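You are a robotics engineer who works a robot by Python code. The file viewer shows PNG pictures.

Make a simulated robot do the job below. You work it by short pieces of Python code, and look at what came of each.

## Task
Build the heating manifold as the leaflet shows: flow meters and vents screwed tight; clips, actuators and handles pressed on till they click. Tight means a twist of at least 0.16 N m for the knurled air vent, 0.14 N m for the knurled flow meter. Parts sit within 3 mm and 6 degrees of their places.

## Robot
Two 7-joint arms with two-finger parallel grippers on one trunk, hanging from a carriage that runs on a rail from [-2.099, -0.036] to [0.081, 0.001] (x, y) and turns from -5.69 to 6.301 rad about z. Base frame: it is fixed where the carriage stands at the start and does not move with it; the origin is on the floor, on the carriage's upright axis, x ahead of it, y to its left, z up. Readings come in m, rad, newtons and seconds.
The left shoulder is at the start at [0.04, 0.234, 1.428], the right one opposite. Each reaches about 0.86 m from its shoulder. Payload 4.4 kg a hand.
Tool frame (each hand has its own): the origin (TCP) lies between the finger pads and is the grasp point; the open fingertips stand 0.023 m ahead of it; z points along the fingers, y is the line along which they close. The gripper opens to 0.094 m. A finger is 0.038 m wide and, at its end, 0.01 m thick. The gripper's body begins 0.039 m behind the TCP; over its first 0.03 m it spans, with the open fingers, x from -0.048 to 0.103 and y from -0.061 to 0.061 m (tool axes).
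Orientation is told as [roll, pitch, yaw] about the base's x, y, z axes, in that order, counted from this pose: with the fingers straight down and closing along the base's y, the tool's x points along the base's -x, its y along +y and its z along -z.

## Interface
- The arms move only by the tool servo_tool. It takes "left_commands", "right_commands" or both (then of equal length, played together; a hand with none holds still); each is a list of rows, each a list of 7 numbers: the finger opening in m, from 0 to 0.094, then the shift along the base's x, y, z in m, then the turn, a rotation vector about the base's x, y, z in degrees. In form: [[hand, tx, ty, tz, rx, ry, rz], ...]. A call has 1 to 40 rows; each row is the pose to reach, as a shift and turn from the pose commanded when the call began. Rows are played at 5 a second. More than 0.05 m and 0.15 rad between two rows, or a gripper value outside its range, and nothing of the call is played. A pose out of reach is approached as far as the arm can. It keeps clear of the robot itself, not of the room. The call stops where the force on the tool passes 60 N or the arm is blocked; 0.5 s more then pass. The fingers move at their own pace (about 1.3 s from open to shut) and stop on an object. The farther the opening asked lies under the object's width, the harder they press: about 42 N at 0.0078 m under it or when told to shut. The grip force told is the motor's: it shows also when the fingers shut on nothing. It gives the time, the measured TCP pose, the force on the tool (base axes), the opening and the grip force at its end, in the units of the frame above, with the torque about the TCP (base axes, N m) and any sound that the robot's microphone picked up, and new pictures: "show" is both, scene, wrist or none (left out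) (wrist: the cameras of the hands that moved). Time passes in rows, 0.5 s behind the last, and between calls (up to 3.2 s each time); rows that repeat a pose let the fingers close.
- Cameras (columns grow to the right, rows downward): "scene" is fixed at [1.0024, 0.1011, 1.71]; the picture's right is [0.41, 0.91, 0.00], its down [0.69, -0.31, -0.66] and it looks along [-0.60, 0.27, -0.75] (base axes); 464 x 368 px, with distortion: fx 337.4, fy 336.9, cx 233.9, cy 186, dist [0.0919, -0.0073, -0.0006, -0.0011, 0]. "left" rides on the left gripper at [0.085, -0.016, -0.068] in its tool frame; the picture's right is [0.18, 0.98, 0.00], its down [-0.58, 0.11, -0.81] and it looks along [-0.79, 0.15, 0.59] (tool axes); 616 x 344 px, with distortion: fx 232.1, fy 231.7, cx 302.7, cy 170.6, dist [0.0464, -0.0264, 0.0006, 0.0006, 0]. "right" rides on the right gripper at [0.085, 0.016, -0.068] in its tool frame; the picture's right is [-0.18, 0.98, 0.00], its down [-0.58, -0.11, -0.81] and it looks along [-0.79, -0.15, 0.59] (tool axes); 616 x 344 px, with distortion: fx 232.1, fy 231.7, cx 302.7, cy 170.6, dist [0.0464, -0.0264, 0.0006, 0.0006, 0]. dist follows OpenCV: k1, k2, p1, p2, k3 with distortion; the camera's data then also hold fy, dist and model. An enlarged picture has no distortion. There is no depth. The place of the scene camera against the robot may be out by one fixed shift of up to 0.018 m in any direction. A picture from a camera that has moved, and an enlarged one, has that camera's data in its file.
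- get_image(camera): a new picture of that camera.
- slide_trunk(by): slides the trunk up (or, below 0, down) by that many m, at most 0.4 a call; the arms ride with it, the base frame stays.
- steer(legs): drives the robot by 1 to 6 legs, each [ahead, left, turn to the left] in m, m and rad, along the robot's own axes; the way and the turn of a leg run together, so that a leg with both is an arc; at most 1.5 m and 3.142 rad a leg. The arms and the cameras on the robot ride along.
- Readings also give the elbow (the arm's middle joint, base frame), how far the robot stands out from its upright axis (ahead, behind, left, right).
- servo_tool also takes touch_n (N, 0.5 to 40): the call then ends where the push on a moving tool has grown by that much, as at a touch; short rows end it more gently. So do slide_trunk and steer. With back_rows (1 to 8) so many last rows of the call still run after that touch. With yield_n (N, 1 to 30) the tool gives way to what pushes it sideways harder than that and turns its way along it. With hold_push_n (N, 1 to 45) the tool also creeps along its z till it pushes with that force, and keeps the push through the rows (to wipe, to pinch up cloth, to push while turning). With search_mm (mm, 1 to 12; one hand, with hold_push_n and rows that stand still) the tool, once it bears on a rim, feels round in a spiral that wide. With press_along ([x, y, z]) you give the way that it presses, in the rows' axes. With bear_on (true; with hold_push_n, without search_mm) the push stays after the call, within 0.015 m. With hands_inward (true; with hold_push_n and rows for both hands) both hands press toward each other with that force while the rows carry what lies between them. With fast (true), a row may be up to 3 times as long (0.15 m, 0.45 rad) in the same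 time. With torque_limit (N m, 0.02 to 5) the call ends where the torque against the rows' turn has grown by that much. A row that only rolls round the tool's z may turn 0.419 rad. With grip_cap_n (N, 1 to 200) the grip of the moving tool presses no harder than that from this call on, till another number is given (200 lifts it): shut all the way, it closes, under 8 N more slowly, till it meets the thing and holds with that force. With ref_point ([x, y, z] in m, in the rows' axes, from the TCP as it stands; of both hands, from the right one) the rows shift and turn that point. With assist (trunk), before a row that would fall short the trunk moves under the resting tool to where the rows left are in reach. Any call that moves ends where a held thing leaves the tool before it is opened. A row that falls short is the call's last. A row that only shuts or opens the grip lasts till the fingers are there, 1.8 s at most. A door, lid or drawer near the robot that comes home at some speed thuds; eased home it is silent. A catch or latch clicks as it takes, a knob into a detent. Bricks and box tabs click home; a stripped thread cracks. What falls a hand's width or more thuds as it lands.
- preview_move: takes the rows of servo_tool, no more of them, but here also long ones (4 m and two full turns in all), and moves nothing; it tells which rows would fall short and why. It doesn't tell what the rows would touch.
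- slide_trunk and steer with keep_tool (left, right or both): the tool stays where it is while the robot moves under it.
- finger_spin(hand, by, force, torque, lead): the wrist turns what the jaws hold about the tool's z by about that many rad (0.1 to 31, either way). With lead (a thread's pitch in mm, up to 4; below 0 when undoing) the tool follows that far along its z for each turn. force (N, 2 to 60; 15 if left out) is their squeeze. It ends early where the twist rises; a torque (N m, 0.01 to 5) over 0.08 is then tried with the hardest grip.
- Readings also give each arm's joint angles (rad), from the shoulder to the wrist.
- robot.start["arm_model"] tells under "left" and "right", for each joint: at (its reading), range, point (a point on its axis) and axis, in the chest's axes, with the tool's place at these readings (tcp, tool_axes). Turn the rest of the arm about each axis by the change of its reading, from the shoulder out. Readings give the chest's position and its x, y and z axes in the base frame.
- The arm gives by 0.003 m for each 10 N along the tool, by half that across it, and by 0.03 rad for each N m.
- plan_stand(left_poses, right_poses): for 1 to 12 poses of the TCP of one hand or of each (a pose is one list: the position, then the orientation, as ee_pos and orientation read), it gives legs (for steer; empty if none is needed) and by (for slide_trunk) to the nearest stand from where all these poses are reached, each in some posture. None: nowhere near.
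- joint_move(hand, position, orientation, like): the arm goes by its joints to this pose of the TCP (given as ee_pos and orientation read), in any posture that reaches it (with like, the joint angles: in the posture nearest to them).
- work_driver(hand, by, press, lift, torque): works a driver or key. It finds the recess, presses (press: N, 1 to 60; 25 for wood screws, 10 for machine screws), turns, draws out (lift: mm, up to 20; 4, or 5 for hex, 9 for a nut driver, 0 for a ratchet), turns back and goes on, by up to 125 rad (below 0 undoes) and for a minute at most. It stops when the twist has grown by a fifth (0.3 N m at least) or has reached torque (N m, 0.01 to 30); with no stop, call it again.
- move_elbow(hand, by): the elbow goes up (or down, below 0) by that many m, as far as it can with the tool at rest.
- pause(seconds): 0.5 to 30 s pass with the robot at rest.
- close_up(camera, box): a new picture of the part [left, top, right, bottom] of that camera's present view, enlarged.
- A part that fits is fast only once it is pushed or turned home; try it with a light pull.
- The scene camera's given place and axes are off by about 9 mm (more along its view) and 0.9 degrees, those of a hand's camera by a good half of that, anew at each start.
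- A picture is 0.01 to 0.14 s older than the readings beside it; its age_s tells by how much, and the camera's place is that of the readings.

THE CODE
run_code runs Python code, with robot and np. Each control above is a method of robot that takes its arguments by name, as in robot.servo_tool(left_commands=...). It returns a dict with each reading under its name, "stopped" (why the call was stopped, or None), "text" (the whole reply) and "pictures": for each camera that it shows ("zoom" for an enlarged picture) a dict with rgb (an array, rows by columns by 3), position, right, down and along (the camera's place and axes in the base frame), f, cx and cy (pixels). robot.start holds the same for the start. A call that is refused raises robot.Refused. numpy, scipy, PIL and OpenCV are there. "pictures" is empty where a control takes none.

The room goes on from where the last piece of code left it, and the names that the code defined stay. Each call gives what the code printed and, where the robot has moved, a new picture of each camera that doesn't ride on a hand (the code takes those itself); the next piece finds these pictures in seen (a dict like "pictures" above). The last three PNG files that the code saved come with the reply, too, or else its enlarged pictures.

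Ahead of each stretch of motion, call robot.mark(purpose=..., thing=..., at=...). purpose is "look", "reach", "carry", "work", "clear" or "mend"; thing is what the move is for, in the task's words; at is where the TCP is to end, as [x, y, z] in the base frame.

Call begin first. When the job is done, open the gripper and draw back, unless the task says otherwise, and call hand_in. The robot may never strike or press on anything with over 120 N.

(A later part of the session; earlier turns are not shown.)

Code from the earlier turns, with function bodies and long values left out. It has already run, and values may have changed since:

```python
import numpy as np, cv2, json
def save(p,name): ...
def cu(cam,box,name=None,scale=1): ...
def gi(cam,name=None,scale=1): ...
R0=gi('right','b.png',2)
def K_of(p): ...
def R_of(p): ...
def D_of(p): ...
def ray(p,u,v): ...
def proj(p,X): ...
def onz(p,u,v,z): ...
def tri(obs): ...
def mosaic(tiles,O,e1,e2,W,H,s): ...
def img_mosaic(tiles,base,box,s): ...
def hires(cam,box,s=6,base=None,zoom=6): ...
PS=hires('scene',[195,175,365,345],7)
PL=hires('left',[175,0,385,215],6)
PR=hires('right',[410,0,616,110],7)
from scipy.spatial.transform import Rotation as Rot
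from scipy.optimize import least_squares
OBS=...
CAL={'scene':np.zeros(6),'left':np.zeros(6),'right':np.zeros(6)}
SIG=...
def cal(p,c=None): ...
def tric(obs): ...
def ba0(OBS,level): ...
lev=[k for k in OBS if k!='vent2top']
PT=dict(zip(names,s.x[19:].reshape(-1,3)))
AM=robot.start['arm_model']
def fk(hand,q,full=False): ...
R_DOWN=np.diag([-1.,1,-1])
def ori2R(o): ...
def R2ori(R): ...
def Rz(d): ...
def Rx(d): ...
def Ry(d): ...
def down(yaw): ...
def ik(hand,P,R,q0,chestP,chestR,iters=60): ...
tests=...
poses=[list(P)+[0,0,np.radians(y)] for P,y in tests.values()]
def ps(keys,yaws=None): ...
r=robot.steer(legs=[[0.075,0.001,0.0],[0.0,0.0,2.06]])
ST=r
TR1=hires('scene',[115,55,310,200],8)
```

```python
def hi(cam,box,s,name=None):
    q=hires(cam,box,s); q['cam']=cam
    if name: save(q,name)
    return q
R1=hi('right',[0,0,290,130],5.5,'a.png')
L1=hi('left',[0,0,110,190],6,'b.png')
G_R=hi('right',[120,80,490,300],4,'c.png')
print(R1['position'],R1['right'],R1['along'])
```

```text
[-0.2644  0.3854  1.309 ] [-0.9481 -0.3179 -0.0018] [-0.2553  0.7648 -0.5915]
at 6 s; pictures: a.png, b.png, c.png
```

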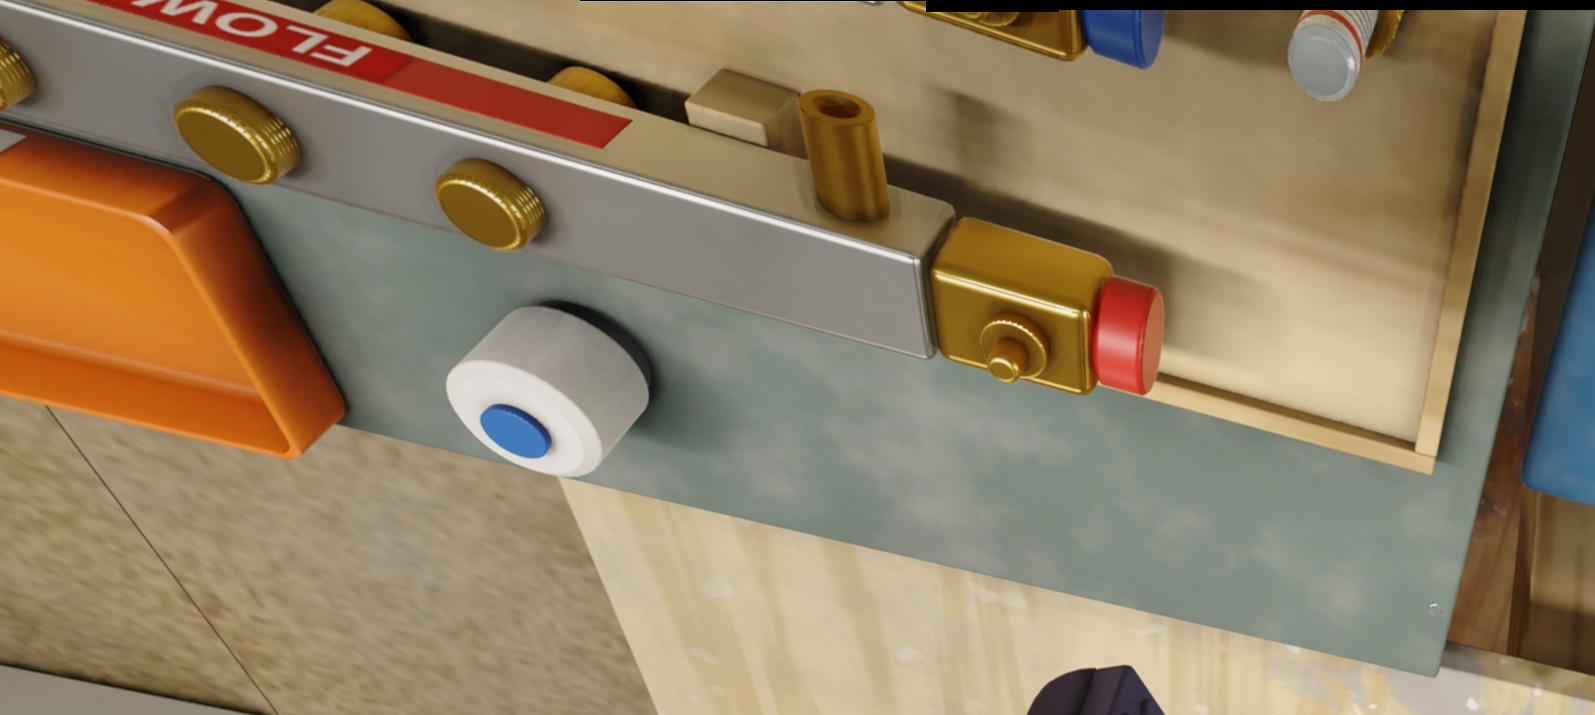

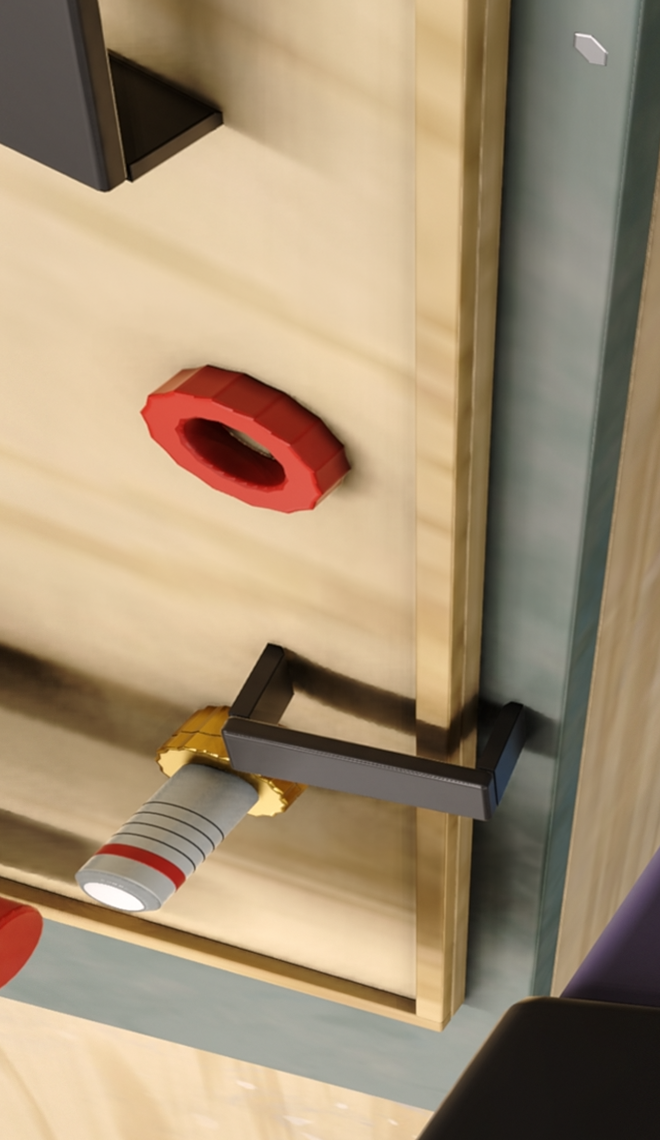

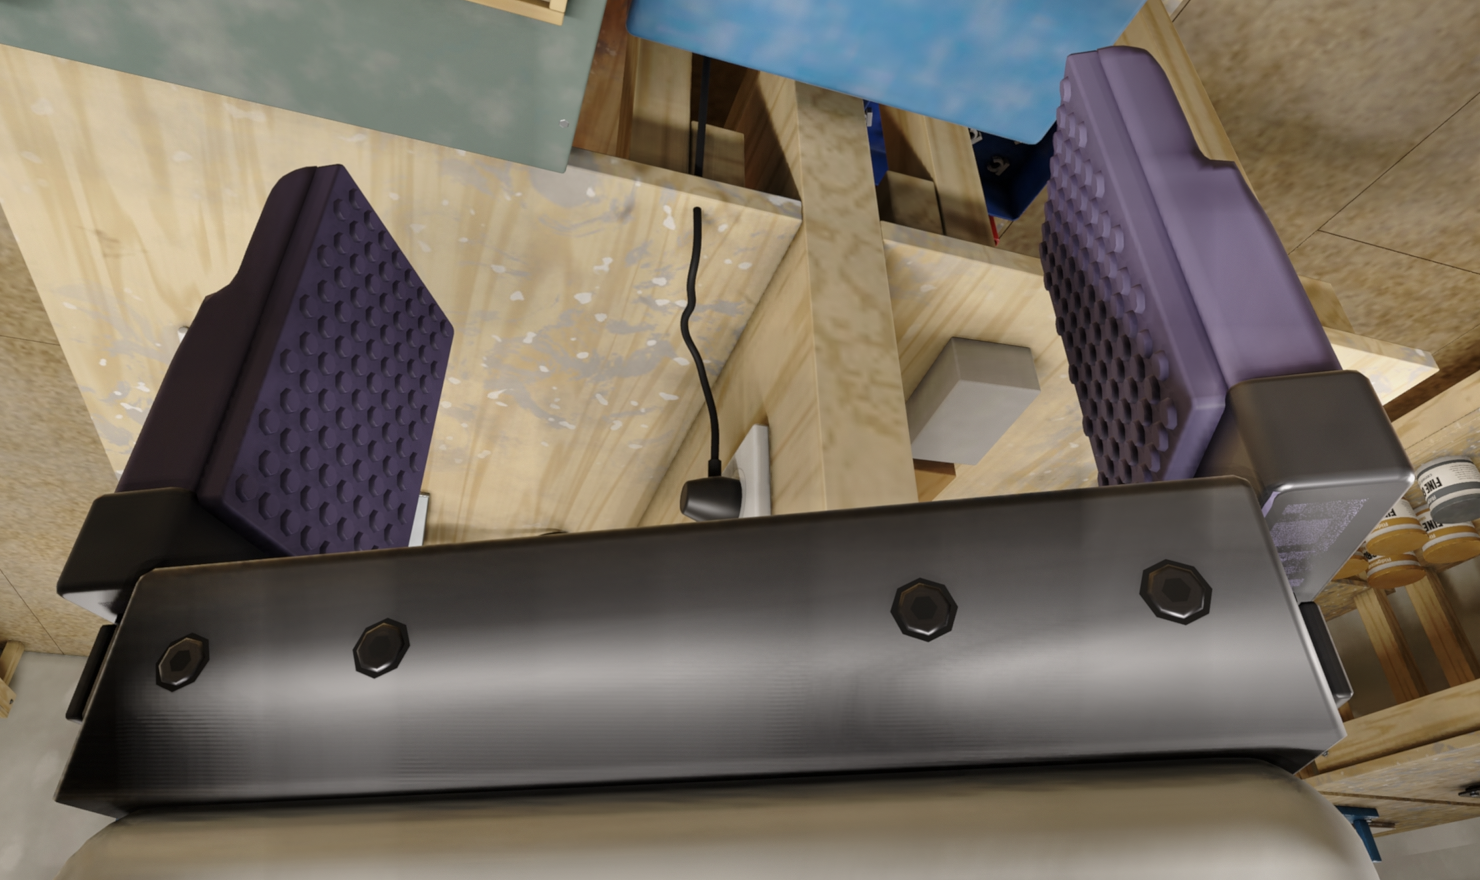

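```python
from scipy.sparse import lil_matrix
MOUNT=[]
def add_mount(r,p,hand='right'):
    R=ori2R(r[hand+'_orientation']); P=np.array(r[hand+'_ee_pos'])
    MOUNT.append(np.r_[R.T@(p['position']-P),Rot.from_matrix(R.T@R_of(p)).as_rotvec()])
add_mount(robot.start,R0); add_mount(ST,R1)
print(np.array(MOUNT).round(4))
def mount():
    m=np.mean(MOUNT,0); return m[:3],Rot.from_rotvec(m[3:]).as_matrix()
def in_tool(p):
    t,R=mount(); q=dict(p); q['position']=t; q['right'],q['down'],q['along']=R[:,0],R[:,1],R[:,2]; return q
OBS.update({
'act3':[(TR1,1234,335),(R1,516,431)],
'rp1':[(TR1,1032,296),(R1,483,209)],
'rp2':[(TR1,1083,356),(R1,226,142)],
'rstem':[(TR1,923,154),(R1,1004,368)],
'rlabT':[(TR1,979,311),(R1,604,148)],
'rlabB':[(TR1,977,337),(R1,632,121)],
'rpock':[(TR1,884,275),(R1,836,105)],
'fm1':[(TR1,688,147),(R1,1322,66),(L1,113,896)],
'trayc':[(TR1,901,140),(R1,1432,473),(L1,443,1029)],
'tabc':[(TR1,1062,107),(R1,1438,677)],
'bolt':[(TR1,1004,125),(R1,1435,609)],
'ring1':[(TR1,445,280),(L1,232,452)],
})
LEVEL={'plate':lev,'rports':['rp1','rp2']}
# symmetric pairs on the gripper: (pixel of -y one, pixel of +y one, prior)
SYM=[((344,166),(1070,54),(0.019,0.0477,0.023)),((454,329),(1042,258),(-0.019,0.0477,0.023)),((181,661),(1175,591),None),((381,647),(924,608),None),((222,503),(1193,405),None),((150,571),(1245,478),None),((55,801),(1345,737),None)]
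PIC={}
def fproj(p,c,e,X):
    R=p['_R'] if '_R' in p else p.setdefault('_R',R_of(p))
    d=c+e
    pos=p['position']+R@d[:3]; R2=R@Rot.from_rotvec(d[3:]).as_matrix()
    x=(X-pos)@R2
    return np.array([p['f']*x[0]/x[2]+p['cx'],p.get('fy',p['f'])*x[1]/x[2]+p['cy']])
def key(p): return (p['cam'],)+tuple(np.round(p['position'],5))+tuple(np.round(p['along'],4))
def cal(p,c=None):
    if c is None: c=CAL[p['cam']]+PIC.get(key(p),0)
    R=R_of(p); q=dict(p); q.pop('_R',None)
    q['position']=p['position']+R@c[:3]
    R2=R@Rot.from_rotvec(c[3:]).as_matrix()
    q['right'],q['down'],q['along']=R2[:,0],R2[:,1],R2[:,2]
    return q
PSIG=np.array([.0004,.0004,.0004,.0008,.0008,.0008])
PRIOR={}
def ba(verbose=True,pix=1.5):
    names=list(OBS); X0=np.array([PT[k] if k in PT else tric(OBS[k])[0] for k in names])
    cams=['scene','left','right']
    keys=sorted({key(p) for k in names for p,_,_ in OBS[k] if p['cam']!='scene'})
    GT=in_tool(G_R); GT.pop('_R',None)
    S0_=[]
    for a,b,pr in SYM:
        g=cal(GT,CAL['right']); da=ray(g,*a); db=ray(g,*b)
        m=dict(g); M=np.diag([1,-1,1.]); 
        A=np.stack([M@da,-db],1); tt=np.linalg.lstsq(A,g['position']-M@g['position'],rcond=None)[0]
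        S0_.append(g['position']+tt[1]*db)
    nk=len(keys); o1=18; o2=o1+6*nk; o3=o2+3*len(names)
    x0=np.r_[np.concatenate([CAL[c] for c in cams]),np.concatenate([PIC.get(k,np.zeros(6)) for k in keys]),X0.ravel(),np.ravel(S0_)]
    kidx={k:i for i,k in enumerate(keys)}; nidx={k:i for i,k in enumerate(names)}
    rows=[(nidx[k],p,u,v,cams.index(p['cam']),kidx.get(key(p),-1)) for k in names for p,u,v in OBS[k]]
    pi=np.array([r[0] for r in rows]); ci=np.array([r[4] for r in rows]); ki=np.array([r[5] for r in rows])
    RR=np.array([R_of(r[1]) for r in rows]); PP=np.array([r[1]['position'] for r in rows]); FF=np.array([[r[1]['f'],r[1].get('fy',r[1]['f'])] for r in rows]); CC=np.array([[r[1]['cx'],r[1]['cy']] for r in rows]); UV=np.array([[r[2],r[3]] for r in rows],float)
    def f(x):
        C=x[:18].reshape(3,6); E=np.vstack([x[o1:o2].reshape(-1,6),np.zeros((1,6))]); X=x[o2:o3].reshape(-1,3); S=x[o3:].reshape(-1,3)
        d=C[ci]+E[ki]
        pos=PP+np.einsum('nij,nj->ni',RR,d[:,:3]); R2=RR@Rot.from_rotvec(d[:,3:]).as_matrix()
        xc=np.einsum('ni,nij->nj',X[pi]-pos,R2)
        r=[((FF*xc[:,:2]/xc[:,2:]+CC-UV)/pix).ravel()]
        for g,ks in LEVEL.items():
            z=X[[nidx[k] for k in ks if k in nidx],2]; r.append((z-z.mean())/0.0003)
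        for k,(ax,val,sg) in PRIOR.items(): r.append([(X[nidx[k],ax]-val)/sg])
        for (a,b,pr),s in zip(SYM,S):
            r.append((fproj(GT,C[2],0,s*[1,-1,1])-a)/2.); r.append((fproj(GT,C[2],0,s)-b)/2.)
            if pr is not None: r.append((s-pr)/0.0008)
        for i,c in enumerate(cams): r.append(C[i]/SIG[c])
        r.append((E[:-1]/PSIG).ravel())
        return np.concatenate(r)
    s=least_squares(f,x0,x_scale=0.001,loss='soft_l1',f_scale=2.0,max_nfev=30)
    sd=np.sqrt(np.diag(np.linalg.pinv(s.jac.T@s.jac)))
    for i,c in enumerate(cams):
        CAL[c]=s.x[6*i:6*i+6]
        if verbose: print(c,(CAL[c][:3]*1000).round(1),np.degrees(CAL[c][3:]).round(2),'sd',(sd[6*i:6*i+3]*1000).round(1),np.degrees(sd[6*i+3:6*i+6]).round(2))
    for k,i in kidx.items(): PIC[k]=s.x[o1+6*i:o1+6*i+6]
    PT.update(dict(zip(names,s.x[o2:o3].reshape(-1,3))))
    res=f(s.x)[:2*len(rows)].reshape(-1,2)*pix
    if verbose:
        print('cost',round(s.cost,1),'rms px',res.std().round(2),'sym',(s.x[o3:].reshape(-1,3)[:2]*1000).round(1).tolist())
        for r_,e in zip(rows,res):
            if np.abs(e).max()>4: print('  big',names[r_[0]],r_[1]['cam'],r_[2],r_[3],e.round(1))
        print('pic max',max(np.abs(PIC[k]/PSIG).max() for k in keys).round(2))
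    return s
s=ba()
for k in PT: print(k,PT[k].round(4))
```

```text
[[ 0.0846  0.0168 -0.0685 -0.6774 -0.813   1.6118]
 [ 0.0855  0.0167 -0.0686 -0.674  -0.8181  1.6115]]
scene [ 7.5  2.4 -0.9] [ 0.18  0.62 -0.39] sd [3.4 3.3 3.8] [0.16 0.2  0.15]
left [1.4 2.  4.8] [-0.44  0.02 -0.18] sd [1.7 1.7 1.9] [0.14 0.14 0.14]
right [  1.1  -1.  -10.4] [-0.03  0.3   0.12] sd [0.4 0.7 1.5] [0.17 0.15 0.06]
cost 27.2 rms px 0.8 sym [[18.5, 47.8, 23.0], [-18.4, 47.8, 23.1]]
pic max 0.34
P1 [0.4137 0.2859 0.892 ]
P2 [0.4011 0.5201 0.8922]
P3 [0.8273 0.3087 0.892 ]
P4 [0.814  0.5437 0.892 ]
Y1 [0.6997 0.3049 0.8923]
Y2 [0.6989 0.321  0.8922]
Y3 [0.8081 0.3109 0.8922]
Y4 [0.8072 0.3268 0.8922]
B1a [0.5177 0.3231 0.8924]
R1a [0.5115 0.4411 0.8923]
B2a [0.7155 0.3341 0.8924]
R2a [0.7092 0.4522 0.8923]
R2b [0.7343 0.4543 0.8923]
B2b [0.7407 0.3358 0.8924]
vent2top [0.3096 0.4822 0.9393]
act3 [0.0157 0.7231 0.9322]
rp1 [-0.0188  0.6262  0.9587]
rp2 [0.0364 0.6275 0.9588]
rstem [-0.148   0.6252  0.9656]
rlabT [-0.0429  0.61    0.9403]
rlabB [-0.0433  0.6093  0.925 ]
rpock [-0.1005  0.5827  0.9333]
fm1 [-0.2241  0.5241  0.9528]
trayc [-0.2721  0.6675  0.8972]
tabc [-0.2935  0.7801  0.8818]
bolt [-0.2851  0.7393  0.8849]
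ring1 [-0.2307  0.3869  0.9032]
at 6 s; pictures: none, as the robot has not moved
```

```python
from scipy.spatial.transform import Slerp
CMD={'P':np.array(ST['right_ee_pos']),'R':ori2R(ST['right_orientation']),'g':0.094}
LAST={'r':ST}
def meas(r=None):
    r=r or LAST['r']; return np.array(r['right_ee_pos']),ori2R(r['right_orientation'])
def path_rows(wps,v=0.045,w=0.135,blend=0.04,ease=True,start=None):
    # wps: list of (P,R or None,opening or None)
    s=start or CMD
    Ps=[s['P']]; Rs=[s['R']]; gs=[s['g']]
    for P,R,g in wps:
        Ps.append(np.array(P,float)); Rs.append(Rs[-1] if R is None else R); gs.append(gs[-1] if g is None else g)
    n=len(Ps); Ps=np.array(Ps)
    L=np.linalg.norm(np.diff(Ps,axis=0),axis=1)+1e-9
    u=np.linspace(0,n-1,200*(n-1)+1)
    X=np.stack([np.interp(u,np.arange(n),Ps[:,k]) for k in range(3)],1)
    for i in range(1,n-1):
        a=min(blend/L[i-1],0.5); b=min(blend/L[i],0.5)
        A=Ps[i]+(Ps[i-1]-Ps[i])*a; B=Ps[i]+(Ps[i+1]-Ps[i])*b
        m=(u>=i-a)&(u<=i+b)
        t=np.where(u[m]<i,0.5*(u[m]-(i-a))/a,0.5+0.5*(u[m]-i)/b)[:,None]
        X[m]=(1-t)**2*A+2*t*(1-t)*Ps[i]+t**2*B
    sl=Slerp(np.arange(n),Rot.from_matrix(np.array(Rs))); RR=sl(u)
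    dth=(RR[1:]*RR[:-1].inv()).magnitude(); dp=np.linalg.norm(np.diff(X,axis=0),axis=1)
    c=np.r_[0,np.cumsum(np.maximum(dp/v,dth/w)+1e-9)]; T=c[-1]
    ramp=[0.35,0.7] if (ease and T>2.2) else ([0.6] if (ease and T>0.8) else [])
    nm=max(0,int(np.ceil(T-2*sum(ramp)-1e-6)))
    st=np.array(ramp+[1.]*nm+ramp[::-1]) if (nm or ramp) else np.array([1.])
    cc=np.cumsum(st)/st.sum()*T
    uu=np.clip(np.interp(cc,c,u),0,n-1)
    rows=[]
    for ui in uu:
        P=np.array([np.interp(ui,u,X[:,k]) for k in range(3)]); R=sl(ui).as_matrix()
        gi_=gs[min(n-1,int(np.ceil(ui-1e-9)))]
        rows.append([float(gi_)]+list(map(float,P-s['P']))+list(map(float,np.degrees(Rot.from_matrix(R@s['R'].T).as_rotvec()))))
    return rows,{'P':Ps[-1],'R':Rs[-1],'g':gs[-1]}
def brief(r):
    P,R=meas(r)
    extra=[l for l in r['text'].split('\n') if not l.startswith(('left_','right_ee','right_ori','right_force','right_wrist','right_open','right_grip','right_joint','right_elbow','trunk','robot x','stands','chest','time'))]
    print(f"t={r['time']} P={P.round(4)} rpy={np.degrees(r['right_orientation']).round(1)} F={r['right_force']} T={r['right_wrist_torque']} open={r['right_opening']} gf={r['right_grip_force']} q={r['right_joint angles']} cz={r['chest position'][2]}",'|',' / '.join(extra))
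def servo(rows,end=None,resync=False,**kw):
    r=robot.servo_tool(right_commands=rows,show='none',**kw); LAST['r']=r
    if end is None:
        d=rows[-1]; end={'P':CMD['P']+d[1:4],'R':Rot.from_rotvec(np.radians(d[4:7])).as_matrix()@CMD['R'],'g':d[0]}
    CMD.update(end)
    if r['stopped'] or resync or 'hold_push_n' in kw or 'yield_n' in kw:
        CMD['P'],CMD['R']=meas(r)
    brief(r); 
    P,R=meas(r); print('   off cmd mm',((P-CMD['P'])*1000).round(1),'deg',np.degrees(Rot.from_matrix(R@CMD['R'].T).as_rotvec()).round(2))
    return r
def prev(wps,**k):
    rows,end=path_rows(wps,**k); r=robot.preview_move(right_commands=rows); print(len(rows),r['text']); return r
def go(wps,v=0.045,w=0.135,blend=0.04,ease=True,hold=0,**kw):
    rows,end=path_rows(wps,v,w,blend,ease); rows+= [rows[-1]]*hold
    return servo(rows,end,**kw)
def mark(purpose,thing,at): robot.mark(purpose=purpose,thing=thing,at=[float(a) for a in at])
wp=[([0.005,0.533,1.06],down(0.7),0.062)]
prev(wp+[([0.017,0.533,0.941],None,None)])
print(path_rows(wp)[0][:4])
```

```text
20 every row is in reach
[[0.062, 0.006450000000000011, 0.0014086956521739413, -0.003923913043478056, -0.002047882392910642, -0.0005474360550598451, -2.5767939725882876], [0.062, 0.019350000000000034, 0.004226086956521713, -0.011771739130434833, -0.006143647178731918, -0.0016423081651795704, -7.730381917764847], [0.062, 0.03777857142857144, 0.008250931677018625, -0.02298291925465845, -0.011994739729905122, -0.003206411179636326, -15.092650410874173], [0.062, 0.056207142857142844, 0.012275776397515537, -0.03419409937888185, -0.017845832281078344, -0.00477051419409306, -22.454918903983515]]
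at 6 s; pictures: scene
```

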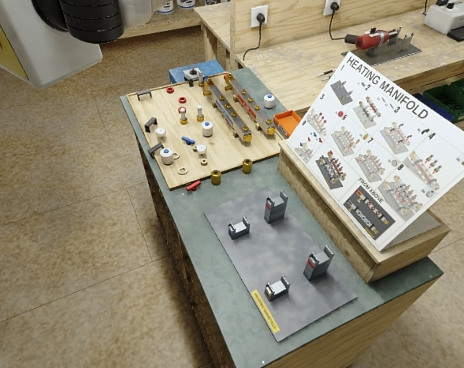

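```python
mark('reach','blue (return) bar',[0.017,0.533,0.941])
r=go(wp)
R2=hi('right',[40,0,560,230],3.2,'a.png'); add_mount(r,R2); print(np.array(MOUNT).round(4))
```

```text
t=9.8 P=[0.0063 0.5322 1.061 ] rpy=[-0.1  0.1  0.8] F=[-0.3, -0.6, -0.1] T=[0.0, 0.01, 0.02] open=0.0623 gf=0.0 q=[1.103, 0.723, -1.508, 1.737, -1.96, 1.386, -0.035] cz=1.4286 | right joints allow a turn about the tool's z of: [3.491, -2.967]
   off cmd mm [ 1.3 -0.8  1. ] deg [-0.06  0.11  0.1 ]
[[ 0.0846  0.0168 -0.0685 -0.6774 -0.813   1.6118]
 [ 0.0855  0.0167 -0.0686 -0.674  -0.8181  1.6115]
 [ 0.085   0.0169 -0.0691 -0.6795 -0.8163  1.6133]]
at 10 s; pictures: scene, a.png
```

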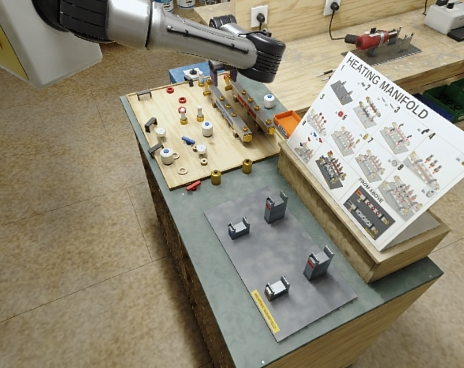

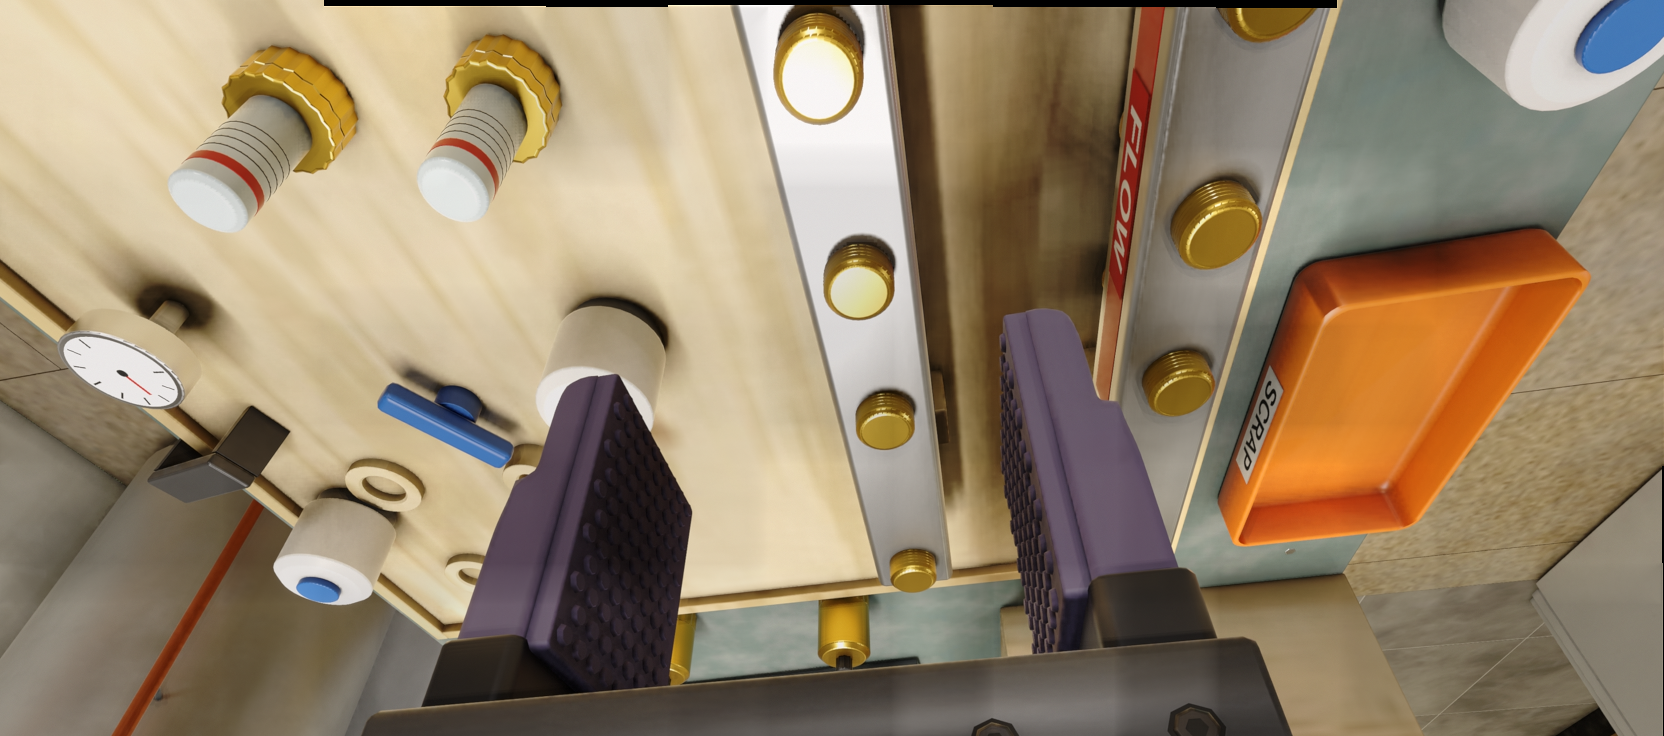

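```python
def addobs(d):
    for k,v in d.items(): OBS.setdefault(k,[]).extend(v)
addobs({'bp1':[(TR1,857,344),(R2,818,79)],'bp2':[(TR1,904,405),(R2,858,289)],'bp3':[(TR1,953,470),(R2,885,426)],'bp4':[(TR1,1041,581),(R2,913,576)],
'rp2':[(R2,1213,233)],'rp3':[(TR1,1135,417),(R2,1177,389)],'fm3':[(TR1,543,438),(R2,207,200)],'fm2':[(TR1,677,415),(R2,451,190)],'th1':[(TR1,369,607),(R2,122,373)],'act2':[(TR1,410,767),(R2,317,591)]})
LEVEL['rports']=['rp1','rp2','rp3','bp1','bp2','bp3','bp4']; LEVEL['fm']=['fm1','fm2','fm3']
PSIG=np.array([.0004,.0004,.0004,.0012,.0012,.0012])
s=ba()
for k in ['P1','P4','B1a','B2a','R1a','R2a','bp1','bp2','bp3','bp4','rp1','rp2','rp3','rstem','fm1','fm2','fm3','th1','act2','act3','bolt','tabc']: print(k,PT[k].round(4))
print('bstem',onz(cal(TR1),752,194,PT['rstem'][2]).round(4),'rp4',onz(cal(TR1),1229,526,PT['rp2'][2]).round(4))
```

```text
scene [10.1  2.5 -3.2] [ 0.07  0.56 -0.34] sd [2.7 2.6 3.1] [0.12 0.14 0.13]
left [2.  1.  6.2] [-0.41  0.09 -0.13] sd [1.5 1.5 1.6] [0.14 0.14 0.13]
right [ 1.  -1.  -8.8] [0.01 0.34 0.1 ] sd [0.4 0.7 1. ] [0.14 0.12 0.06]
cost 32.7 rms px 0.77 sym [[17.9, 47.5, 23.0], [-18.7, 47.5, 23.1]]
pic max 1.02
P1 [0.4146 0.2866 0.8888]
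P4 [0.8164 0.5458 0.8888]
B1a [0.519  0.324  0.8893]
B2a [0.7175 0.3352 0.8892]
R1a [0.5129 0.4425 0.8891]
R2a [0.7111 0.4539 0.8891]
bp1 [-0.0169  0.5344  0.9552]
bp2 [0.0372 0.5352 0.9552]
bp3 [0.0912 0.5361 0.9551]
bp4 [0.1811 0.5375 0.9555]
rp1 [-0.0187  0.6281  0.9553]
rp2 [0.0365 0.6291 0.9554]
rp3 [0.0904 0.6298 0.9554]
rstem [-0.1484  0.627   0.9624]
fm1 [-0.2248  0.5256  0.9493]
fm2 [-0.0053  0.437   0.9493]
fm3 [-0.0135  0.3737  0.9492]
th1 [0.0452 0.2696 0.9272]
act2 [0.1675 0.2533 0.9399]
act3 [0.0158 0.7252 0.9287]
bolt [-0.2863  0.7417  0.8808]
tabc [-0.2948  0.7827  0.8776]
bstem [-0.1485  0.5324  0.9624] rp4 [0.1794 0.6317 0.9554]
at 10 s; pictures: none, as the robot has not moved
```

```python
def tool_from_cam(p):
    t,Rm=mount(); R=R_of(p)@Rm.T; return p['position']-R@t,R
def sync(p=None):
    P,R=meas()
    if p is not None:
        P2,R2_=tool_from_cam(p); P=(P+P2)/2; R=Rot.from_matrix([R,R2_]).mean().as_matrix()
    CMD['P'],CMD['R']=P,R; return P,R
def grip(g,**kw):
    return servo([[g,0,0,0,0,0,0]],**kw)
sync(R2)
r=go([([0.016,0.5349,0.99],down(0.9),None),([0.017,0.5349,0.938],down(0.9),None)],v=0.035)
r=grip(0.0)
R3=hi('right',[140,0,480,230],4,'a.png'); add_mount(r,R3)
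```

```text
t=11.5 P=[0.0152 0.5333 0.9366] rpy=[-0.1 -0.1  0.9] F=[0.4, -0.6, -0.3] T=[0.02, -0.03, 0.01] open=0.0623 gf=0.0 q=[0.935, 0.634, -1.562, 1.477, -2.073, 1.173, -0.133] cz=1.4286 | right joints allow a turn about the tool's z of: [3.665, -2.967]
   off cmd mm [-1.8 -1.6 -1.4] deg [-0.11 -0.06 -0.04]
t=12.5 P=[0.0144 0.5342 0.937 ] rpy=[-0.1 -0.1  0.9] F=[0.5, 0.9, -0.1] T=[0.0, -0.01, -0.03] open=0.0342 gf=42.4 q=[0.937, 0.632, -1.56, 1.473, -2.072, 1.173, -0.136] cz=1.4286 | right_mean force: [-0.22, 0.45, 0.09] / right joints allow a turn about the tool's z of: [3.665, -2.967]
   off cmd mm [-2.6 -0.7 -1. ] deg [-0.11 -0.06 -0.04]
at 13 s; pictures: scene, a.png
```

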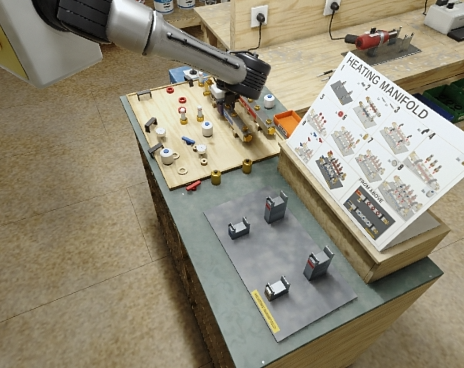

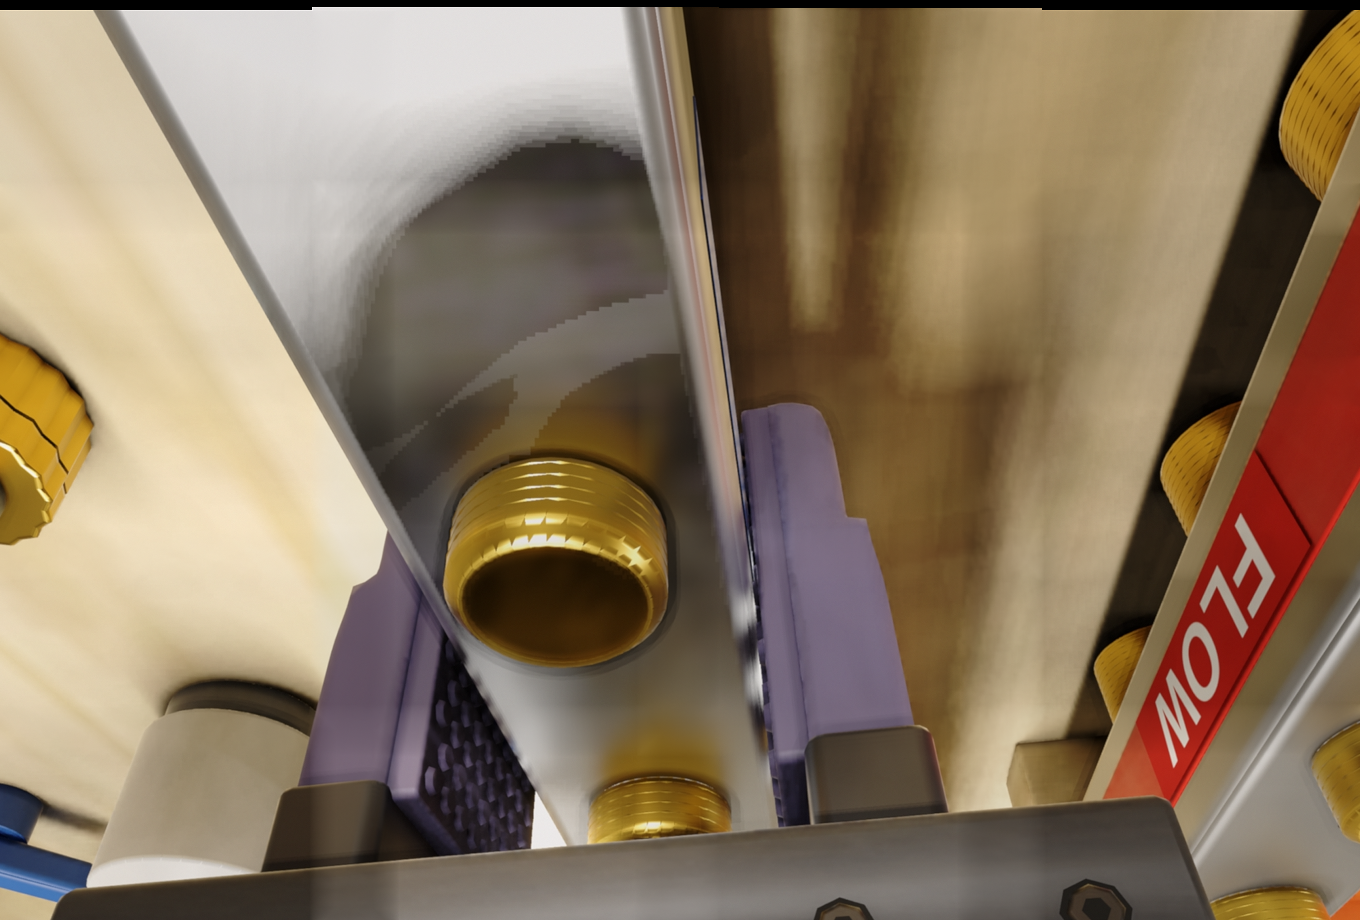

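```python
addobs({'bp1':[(R3,555,603)]}); s=ba()
Pg,Rg=sync(R3)
print('bp2 in tool',(Rg.T@(PT['bp2']-Pg)).round(4),'bp1',(Rg.T@(PT['bp1']-Pg)).round(4),'bp4',(Rg.T@(PT['bp4']-Pg)).round(4))
def plate_frame():
    d=PT['B2a']-PT['B1a']+PT['R2a']-PT['R1a']+2*(PT['P3']-PT['P1']+PT['P4']-PT['P2'])
    yaw=np.degrees(np.arctan2(d[1],d[0])); return yaw
PY=plate_frame(); print(PY)
cb=(PT['B1a']+PT['B2a'])/2+Rz(PY)@[0.0125,0.028,0]
tb=cb+Rz(PY)@[-0.0225,0,0]; print(cb,tb)
wp=[([Pg[0],Pg[1],1.045],None,0.0),([0.45,0.38,1.05],down(PY),None),([tb[0],tb[1],1.04],None,None),([tb[0],tb[1],0.982],None,None)]
prev(wp,v=0.035)
```

```text
scene [10.8  2.3 -2.8] [ 0.06  0.51 -0.32] sd [2.7 2.6 3.1] [0.11 0.14 0.13]
left [1.8 0.7 6.2] [-0.4   0.11 -0.15] sd [1.5 1.5 1.6] [0.14 0.14 0.13]
right [ 1.1 -0.7 -8.7] [0.11 0.33 0.07] sd [0.4 0.7 1. ] [0.13 0.12 0.06]
cost 35.4 rms px 0.77 sym [[17.6, 47.3, 23.0], [-18.8, 47.3, 23.1]]
pic max 1.47
bp2 in tool [-0.0223  0.0004 -0.0184] bp1 [ 0.0319  0.0002 -0.0184] bp4 [-0.166   0.0005 -0.0185]
3.256299702961541
[0.62878937 0.35817921 0.8889936 ] [0.6063257  0.35690115 0.8889936 ]
24 every row is in reach
at 13 s; pictures: scene
```

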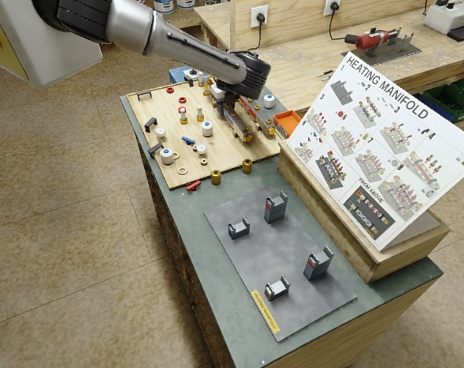

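```python
mark('carry','blue (return) bar',[tb[0],tb[1],0.938])
r=go(wp,v=0.035)
R4=hi('right',[140,0,616,230],3.2,'a.png'); add_mount(r,R4)
S4=hi('scene',[195,175,365,345],7,'b.png')
```

```text
t=18.5 P=[0.6053 0.3582 0.9825] rpy=[0.2 0.1 2.9] F=[0.7, -0.4, -8.5] T=[-0.03, 0.01, -0.01] open=0.0342 gf=41.7 q=[0.501, 1.78, -1.934, 1.765, -1.632, 0.141, -1.126] cz=1.4301 | right joints allow a turn about the tool's z of: [4.189, -3.142]
   off cmd mm [-1.   1.3  0.5] deg [ 0.17  0.12 -0.39]
at 19 s; pictures: scene, a.png, b.png
```

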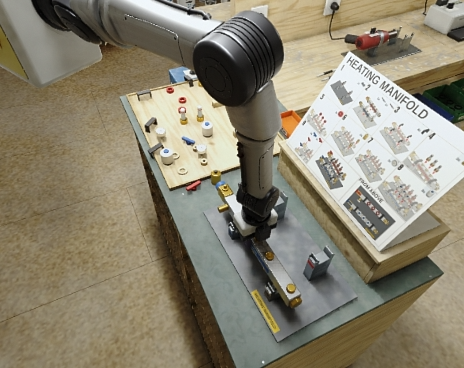

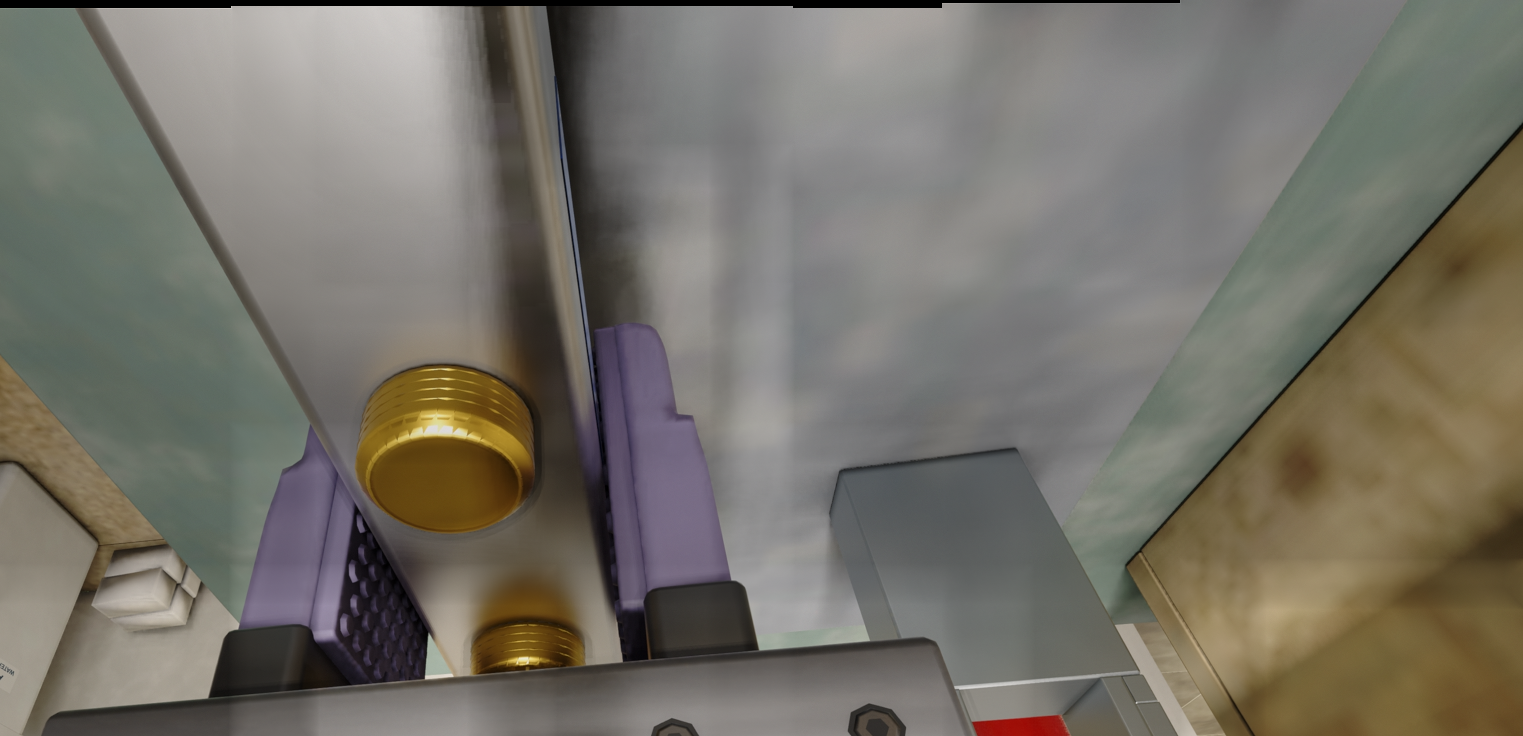

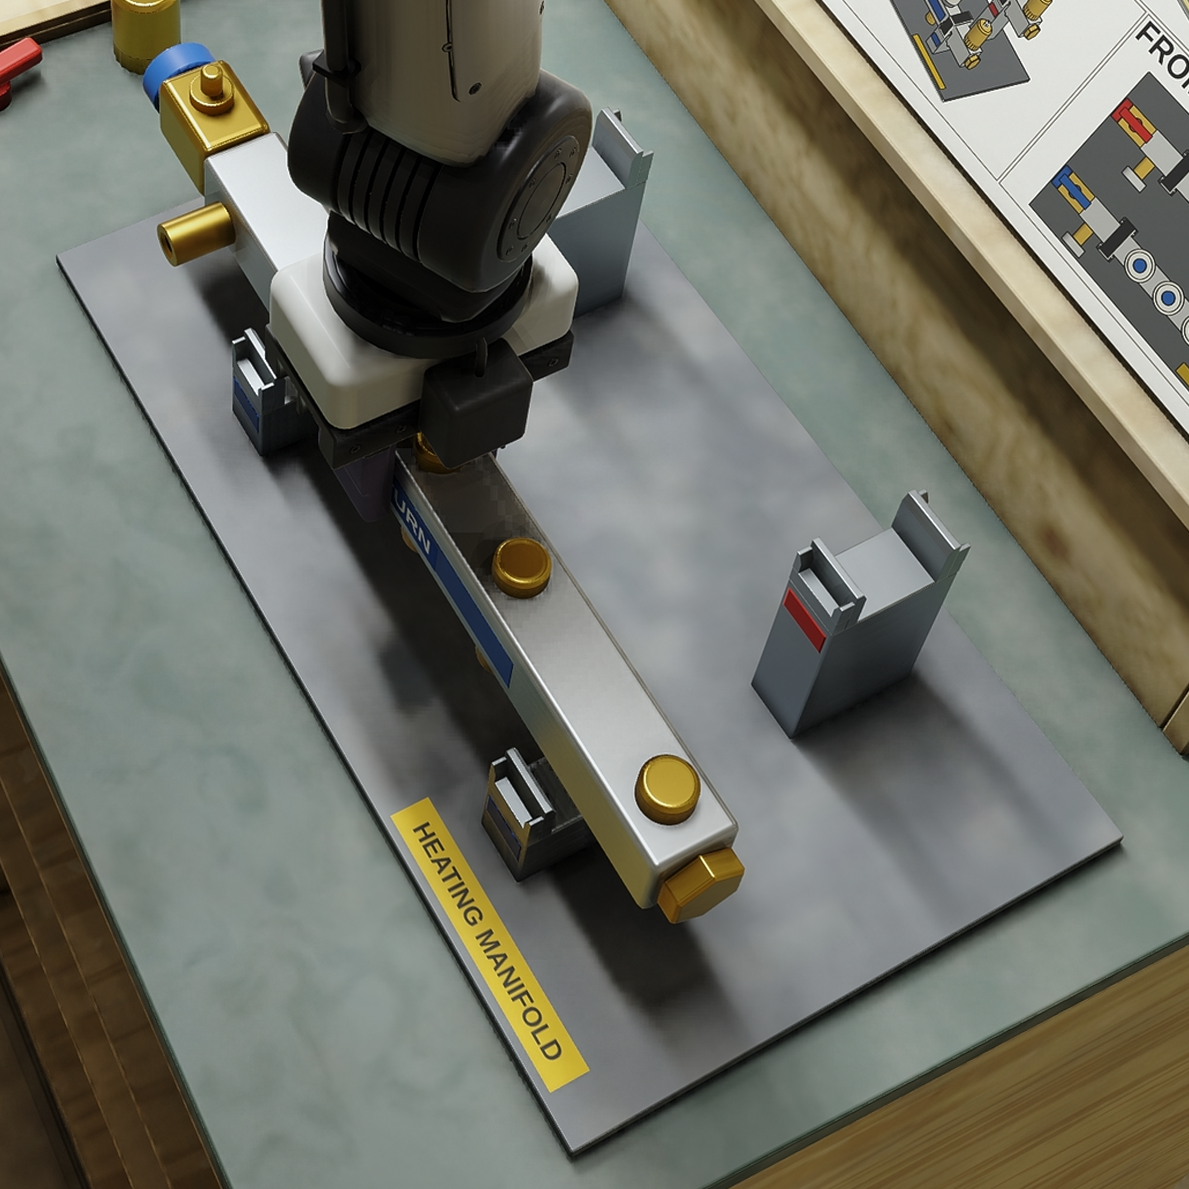

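```python
def moved_cam(p,pa,pb):
    # p saw a held thing while the hand camera was at pb; give the view of the thing as it lay at pa
    A=R_of(pa)@R_of(pb).T
    q=dict(p); q.pop('_R',None); q['position']=pa['position']+A@(p['position']-pb['position'])
    for k in ('right','down','along'): q[k]=A@p[k]
    return q
S4v=moved_cam(S4,R3,R4)
addobs({'bp3':[(S4v,521,563)],'bp4':[(S4v,669,785)],'bstem':[(S4v,211,72),(TR1,752,194)],'bpock':[(S4v,167,243),(TR1,715,317)],
'R2a':[(R4,841,469)],'R2b':[(R4,830,516)],'R2c':[(R4,1017,448),(PL,782,1103),(PR,1143,36)],'B2c':[(PL,491,1080),(PR,550,173)],
'R2sa':[(PL,640,1274),(PR,1098,263),(R4,957,687)],'R2sc':[(PL,783,1281),(R4,1139,672),(PR,1428,195)],
'B2sa':[(PR,352,291),(PL,343,1137)],'B2sc':[(PR,613,233),(PL,481,1146)],'B2wp':[(PR,628,283),(PS,617,699)],'B2wm':[(PR,423,330),(PS,513,750)]})
LEVEL['plate']=lev+['R2c','B2c']
s=ba()
PY=plate_frame(); print(PY)
for k in ['B1a','B2a','B2b','B2c','B2sa','B2sc','B2wm','B2wp','R1a','R2a','R2b','R2c','R2sa','R2sc','P1','P2','P3','P4']: print(k,PT[k].round(4),(Rz(-PY)@(PT[k]-PT['B2a'])*1000).round(1))
for k,uv in (('B1c',(473,707)),('R1c',(877,748))): print(k,(Rz(-PY)@(onz(cal(PL),*uv,PT['B2a'][2])-PT['B2a'])*1000).round(1))
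for k,uv in (('B1b',(263,456)),('B1d',(380,402)),('B2d',(646,815)),('R1b',(515,345)),('R1d',(622,295)),('R2d',(911,675))): print(k,(Rz(-PY)@(onz(cal(PS),*uv,PT['B2a'][2])-PT['B2a'])*1000).round(1))
A=R_of(R4)@R_of(R3).T
for k in ['bstem','bpock','bp1','bp2','bp3','bp4']:
    X=R4['position']+A@(PT[k]-R3['position']); print(k,X.round(4),(Rz(-PY)@(X-PT['B2a'])*1000).round(1))
```

```text
scene [14.   0.2 -6. ] [-0.04  0.38 -0.44] sd [2.2 2.  2. ] [0.1  0.12 0.11]
left [ 3.3 -0.1  4.2] [-0.36  0.24 -0.27] sd [1.2 1.3 1.3] [0.13 0.12 0.11]
right [ 0.8 -0.8 -9.7] [0.08 0.47 0.06] sd [0.3 0.7 0.9] [0.11 0.1  0.05]
cost 96.9 rms px 2.52 sym [[18.0, 47.6, 22.9], [-18.8, 47.6, 23.1]]
  big P4 scene 1123 838 [ 1.1 -4.1]
  big R2sa right 957 687 [-34.8   0.7]
  big B2wp scene 617 699 [-3.   4.5]
pic max 1.68
3.4551363715413856
B1a [0.5183 0.3255 0.8874] [-1.998e+02 -0.000e+00  1.000e-01]
B2a [0.7177 0.3375 0.8873] [0. 0. 0.]
B2b [0.7432 0.3393 0.8874] [25.5  0.2  0.1]
B2c [0.7144 0.3922 0.8872] [-0.  54.8 -0.1]
B2sa [0.7184 0.3383 0.9173] [ 0.7  0.7 30. ]
B2sc [0.7147 0.3919 0.9182] [ 0.2 54.4 30.9]
B2wm [0.7177 0.3445 0.9396] [ 0.3  7.  52.4]
B2wp [0.7158 0.3867 0.938 ] [ 1.1 49.2 50.8]
R1a [0.5118 0.4446 0.8872] [-1.992e+02  1.193e+02 -1.000e-01]
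R2a [0.711  0.4568 0.8873] [  0.5 119.5  -0. ]
R2b [0.7363 0.4589 0.8873] [ 25.9 120.    0. ]
R2c [0.7077 0.5118 0.8873] [  0.5 174.5   0. ]
R2sa [0.7116 0.4579 0.9674] [  1.1 120.6  80.1]
R2sc [0.7079 0.5114 0.9684] [  0.6 174.1  81.1]
P1 [0.4135 0.2874 0.8869] [-306.7  -31.7   -0.4]
P2 [0.3999 0.524  0.8871] [-3.060e+02  2.053e+02 -2.000e-01]
P3 [0.8309 0.3121 0.887 ] [111.4 -32.2  -0.3]
P4 [0.8166 0.5496 0.887 ] [111.5 205.7  -0.3]
B1c [-199.    54.5    0. ]
R1c [-199.1  174.5    0. ]
B1b [-174.5    0.7    0. ]
B1d [-175.4   55.9    0. ]
B2d [25.2 54.6  0. ]
R1b [-174.1  120.7    0. ]
R1d [-175.1  175.3    0. ]
R2d [ 25.2 175.5   0. ]
bstem [0.4422 0.3491 1.0089] [-274.3   28.2  121.7]
bpock [0.4894 0.3103 0.9747] [-229.6  -13.4   87.5]
bp1 [0.5734 0.3561 1.0015] [-142.9   27.2  114.2]
bp2 [0.6276 0.3591 1.0015] [-88.6  27.  114.2]
bp3 [0.6819 0.3617 1.0013] [-34.3  26.3 114. ]
bp4 [0.7715 0.3668 1.0016] [ 55.4  26.  114.3]
at 19 s; pictures: none, as the robot has not moved
```

```python
OBS['R2sa']=[o for o in OBS['R2sa'] if o[0] is not R4]; OBS.pop('B2wp'); PT.pop('B2wp')
s=ba(); PY=plate_frame(); print(PY)
def plate_origin():
    loc={'B1a':(-0.1125,-0.0275),'B2a':(0.0875,-0.0275),'B2b':(0.1125,-0.0275),'B2c':(0.0875,0.0275),'R1a':(-0.1125,0.0925),'R2a':(0.0875,0.0925),'R2b':(0.1125,0.0925),'R2c':(0.0875,0.1475)}
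    return np.mean([PT[k]-Rz(PY)@[*v,0] for k,v in loc.items()],0)
PO=plate_origin(); print(PO)
def pl(x,y,z): return PO+Rz(PY)@[x,y,z]
def topl(X): return Rz(-PY)@(np.array(X)-PO)
A=R_of(R4)@R_of(R3).T
XS={k:topl(R4['position']+A@(PT[k]-R3['position'])) for k in ['bstem','bp1','bp2','bp3','bp4']}
for k in XS: print(k,(XS[k]*1000).round(1))
nom={'bstem':-0.185,'bp1':-0.055,'bp2':0,'bp3':0.055,'bp4':0.145}
dx=-np.mean([XS[k][0]-nom[k] for k in XS]); a,b=np.polyfit([XS[k][0] for k in XS],[XS[k][1] for k in XS],1)
print(dx,np.degrees(a),b)
Pg,Rg=sync(R4)
d=Rz(PY)@[dx,-(b-0.022*a),0]; Rn=Rz(-np.degrees(a))@Rg
print(Pg+d,np.degrees(R2ori(Rn)))
Rn=down(np.degrees(R2ori(Rn))[2])
r=go([(Pg+d+[0,0,-0.008],Rn,0.0),(Pg+d+[0,0,-0.048],Rn,0.0)],v=0.004,blend=0.003,touch_n=12)
```

```text
scene [14.4 -0.5 -6. ] [-0.08  0.35 -0.4 ] sd [2.2 2.  2. ] [0.1  0.12 0.11]
left [2.7 0.1 4.3] [-0.37  0.25 -0.21] sd [1.2 1.3 1.3] [0.13 0.12 0.11]
right [ 0.9 -0.8 -9.5] [0.09 0.44 0.06] sd [0.3 0.7 0.9] [0.11 0.1  0.05]
cost 44.7 rms px 0.78 sym [[17.9, 47.5, 22.9], [-18.8, 47.5, 23.1]]
pic max 1.75
3.434565152395526
[0.62917295 0.35915822 0.88748017]
bstem [-187.8    1.4  121. ]
bp1 [-55.8   0.2 114. ]
bp2 [ -1.5  -0.  114. ]
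bp3 [ 52.7  -0.7 113.8]
bp4 [142.4  -1.  114.1]
0.00200879679441793 -0.43017225711990786 -8.7385780872238e-05
[0.60768458 0.35802665 0.98249311] [0.13199009 0.07773552 3.35133574]
t=21.8 P=[0.6084 0.3586 0.9435] rpy=[-0.1  0.   3.4] F=[0.2, 0.3, -9.0] T=[0.01, 0.02, -0.03] open=0.0342 gf=41.7 q=[0.473, 1.665, -1.965, 1.66, -1.658, 0.084, -1.07] cz=1.4299 | right joints allow a turn about the tool's z of: [4.189, -1.92] / stopped in row 14 (right hand): the force on the tool changed by as much as was asked; the commanded pose now lies on the row's line, as far along as the tool got
   off cmd mm [0. 0. 0.] deg [0. 0. 0.]
at 22 s; pictures: scene
```

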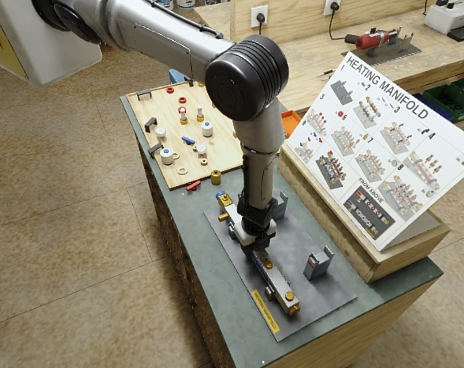

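```python
S5=hi('scene',[205,180,325,320],9,'a.png')
```

```text
at 22 s; pictures: a.png
```

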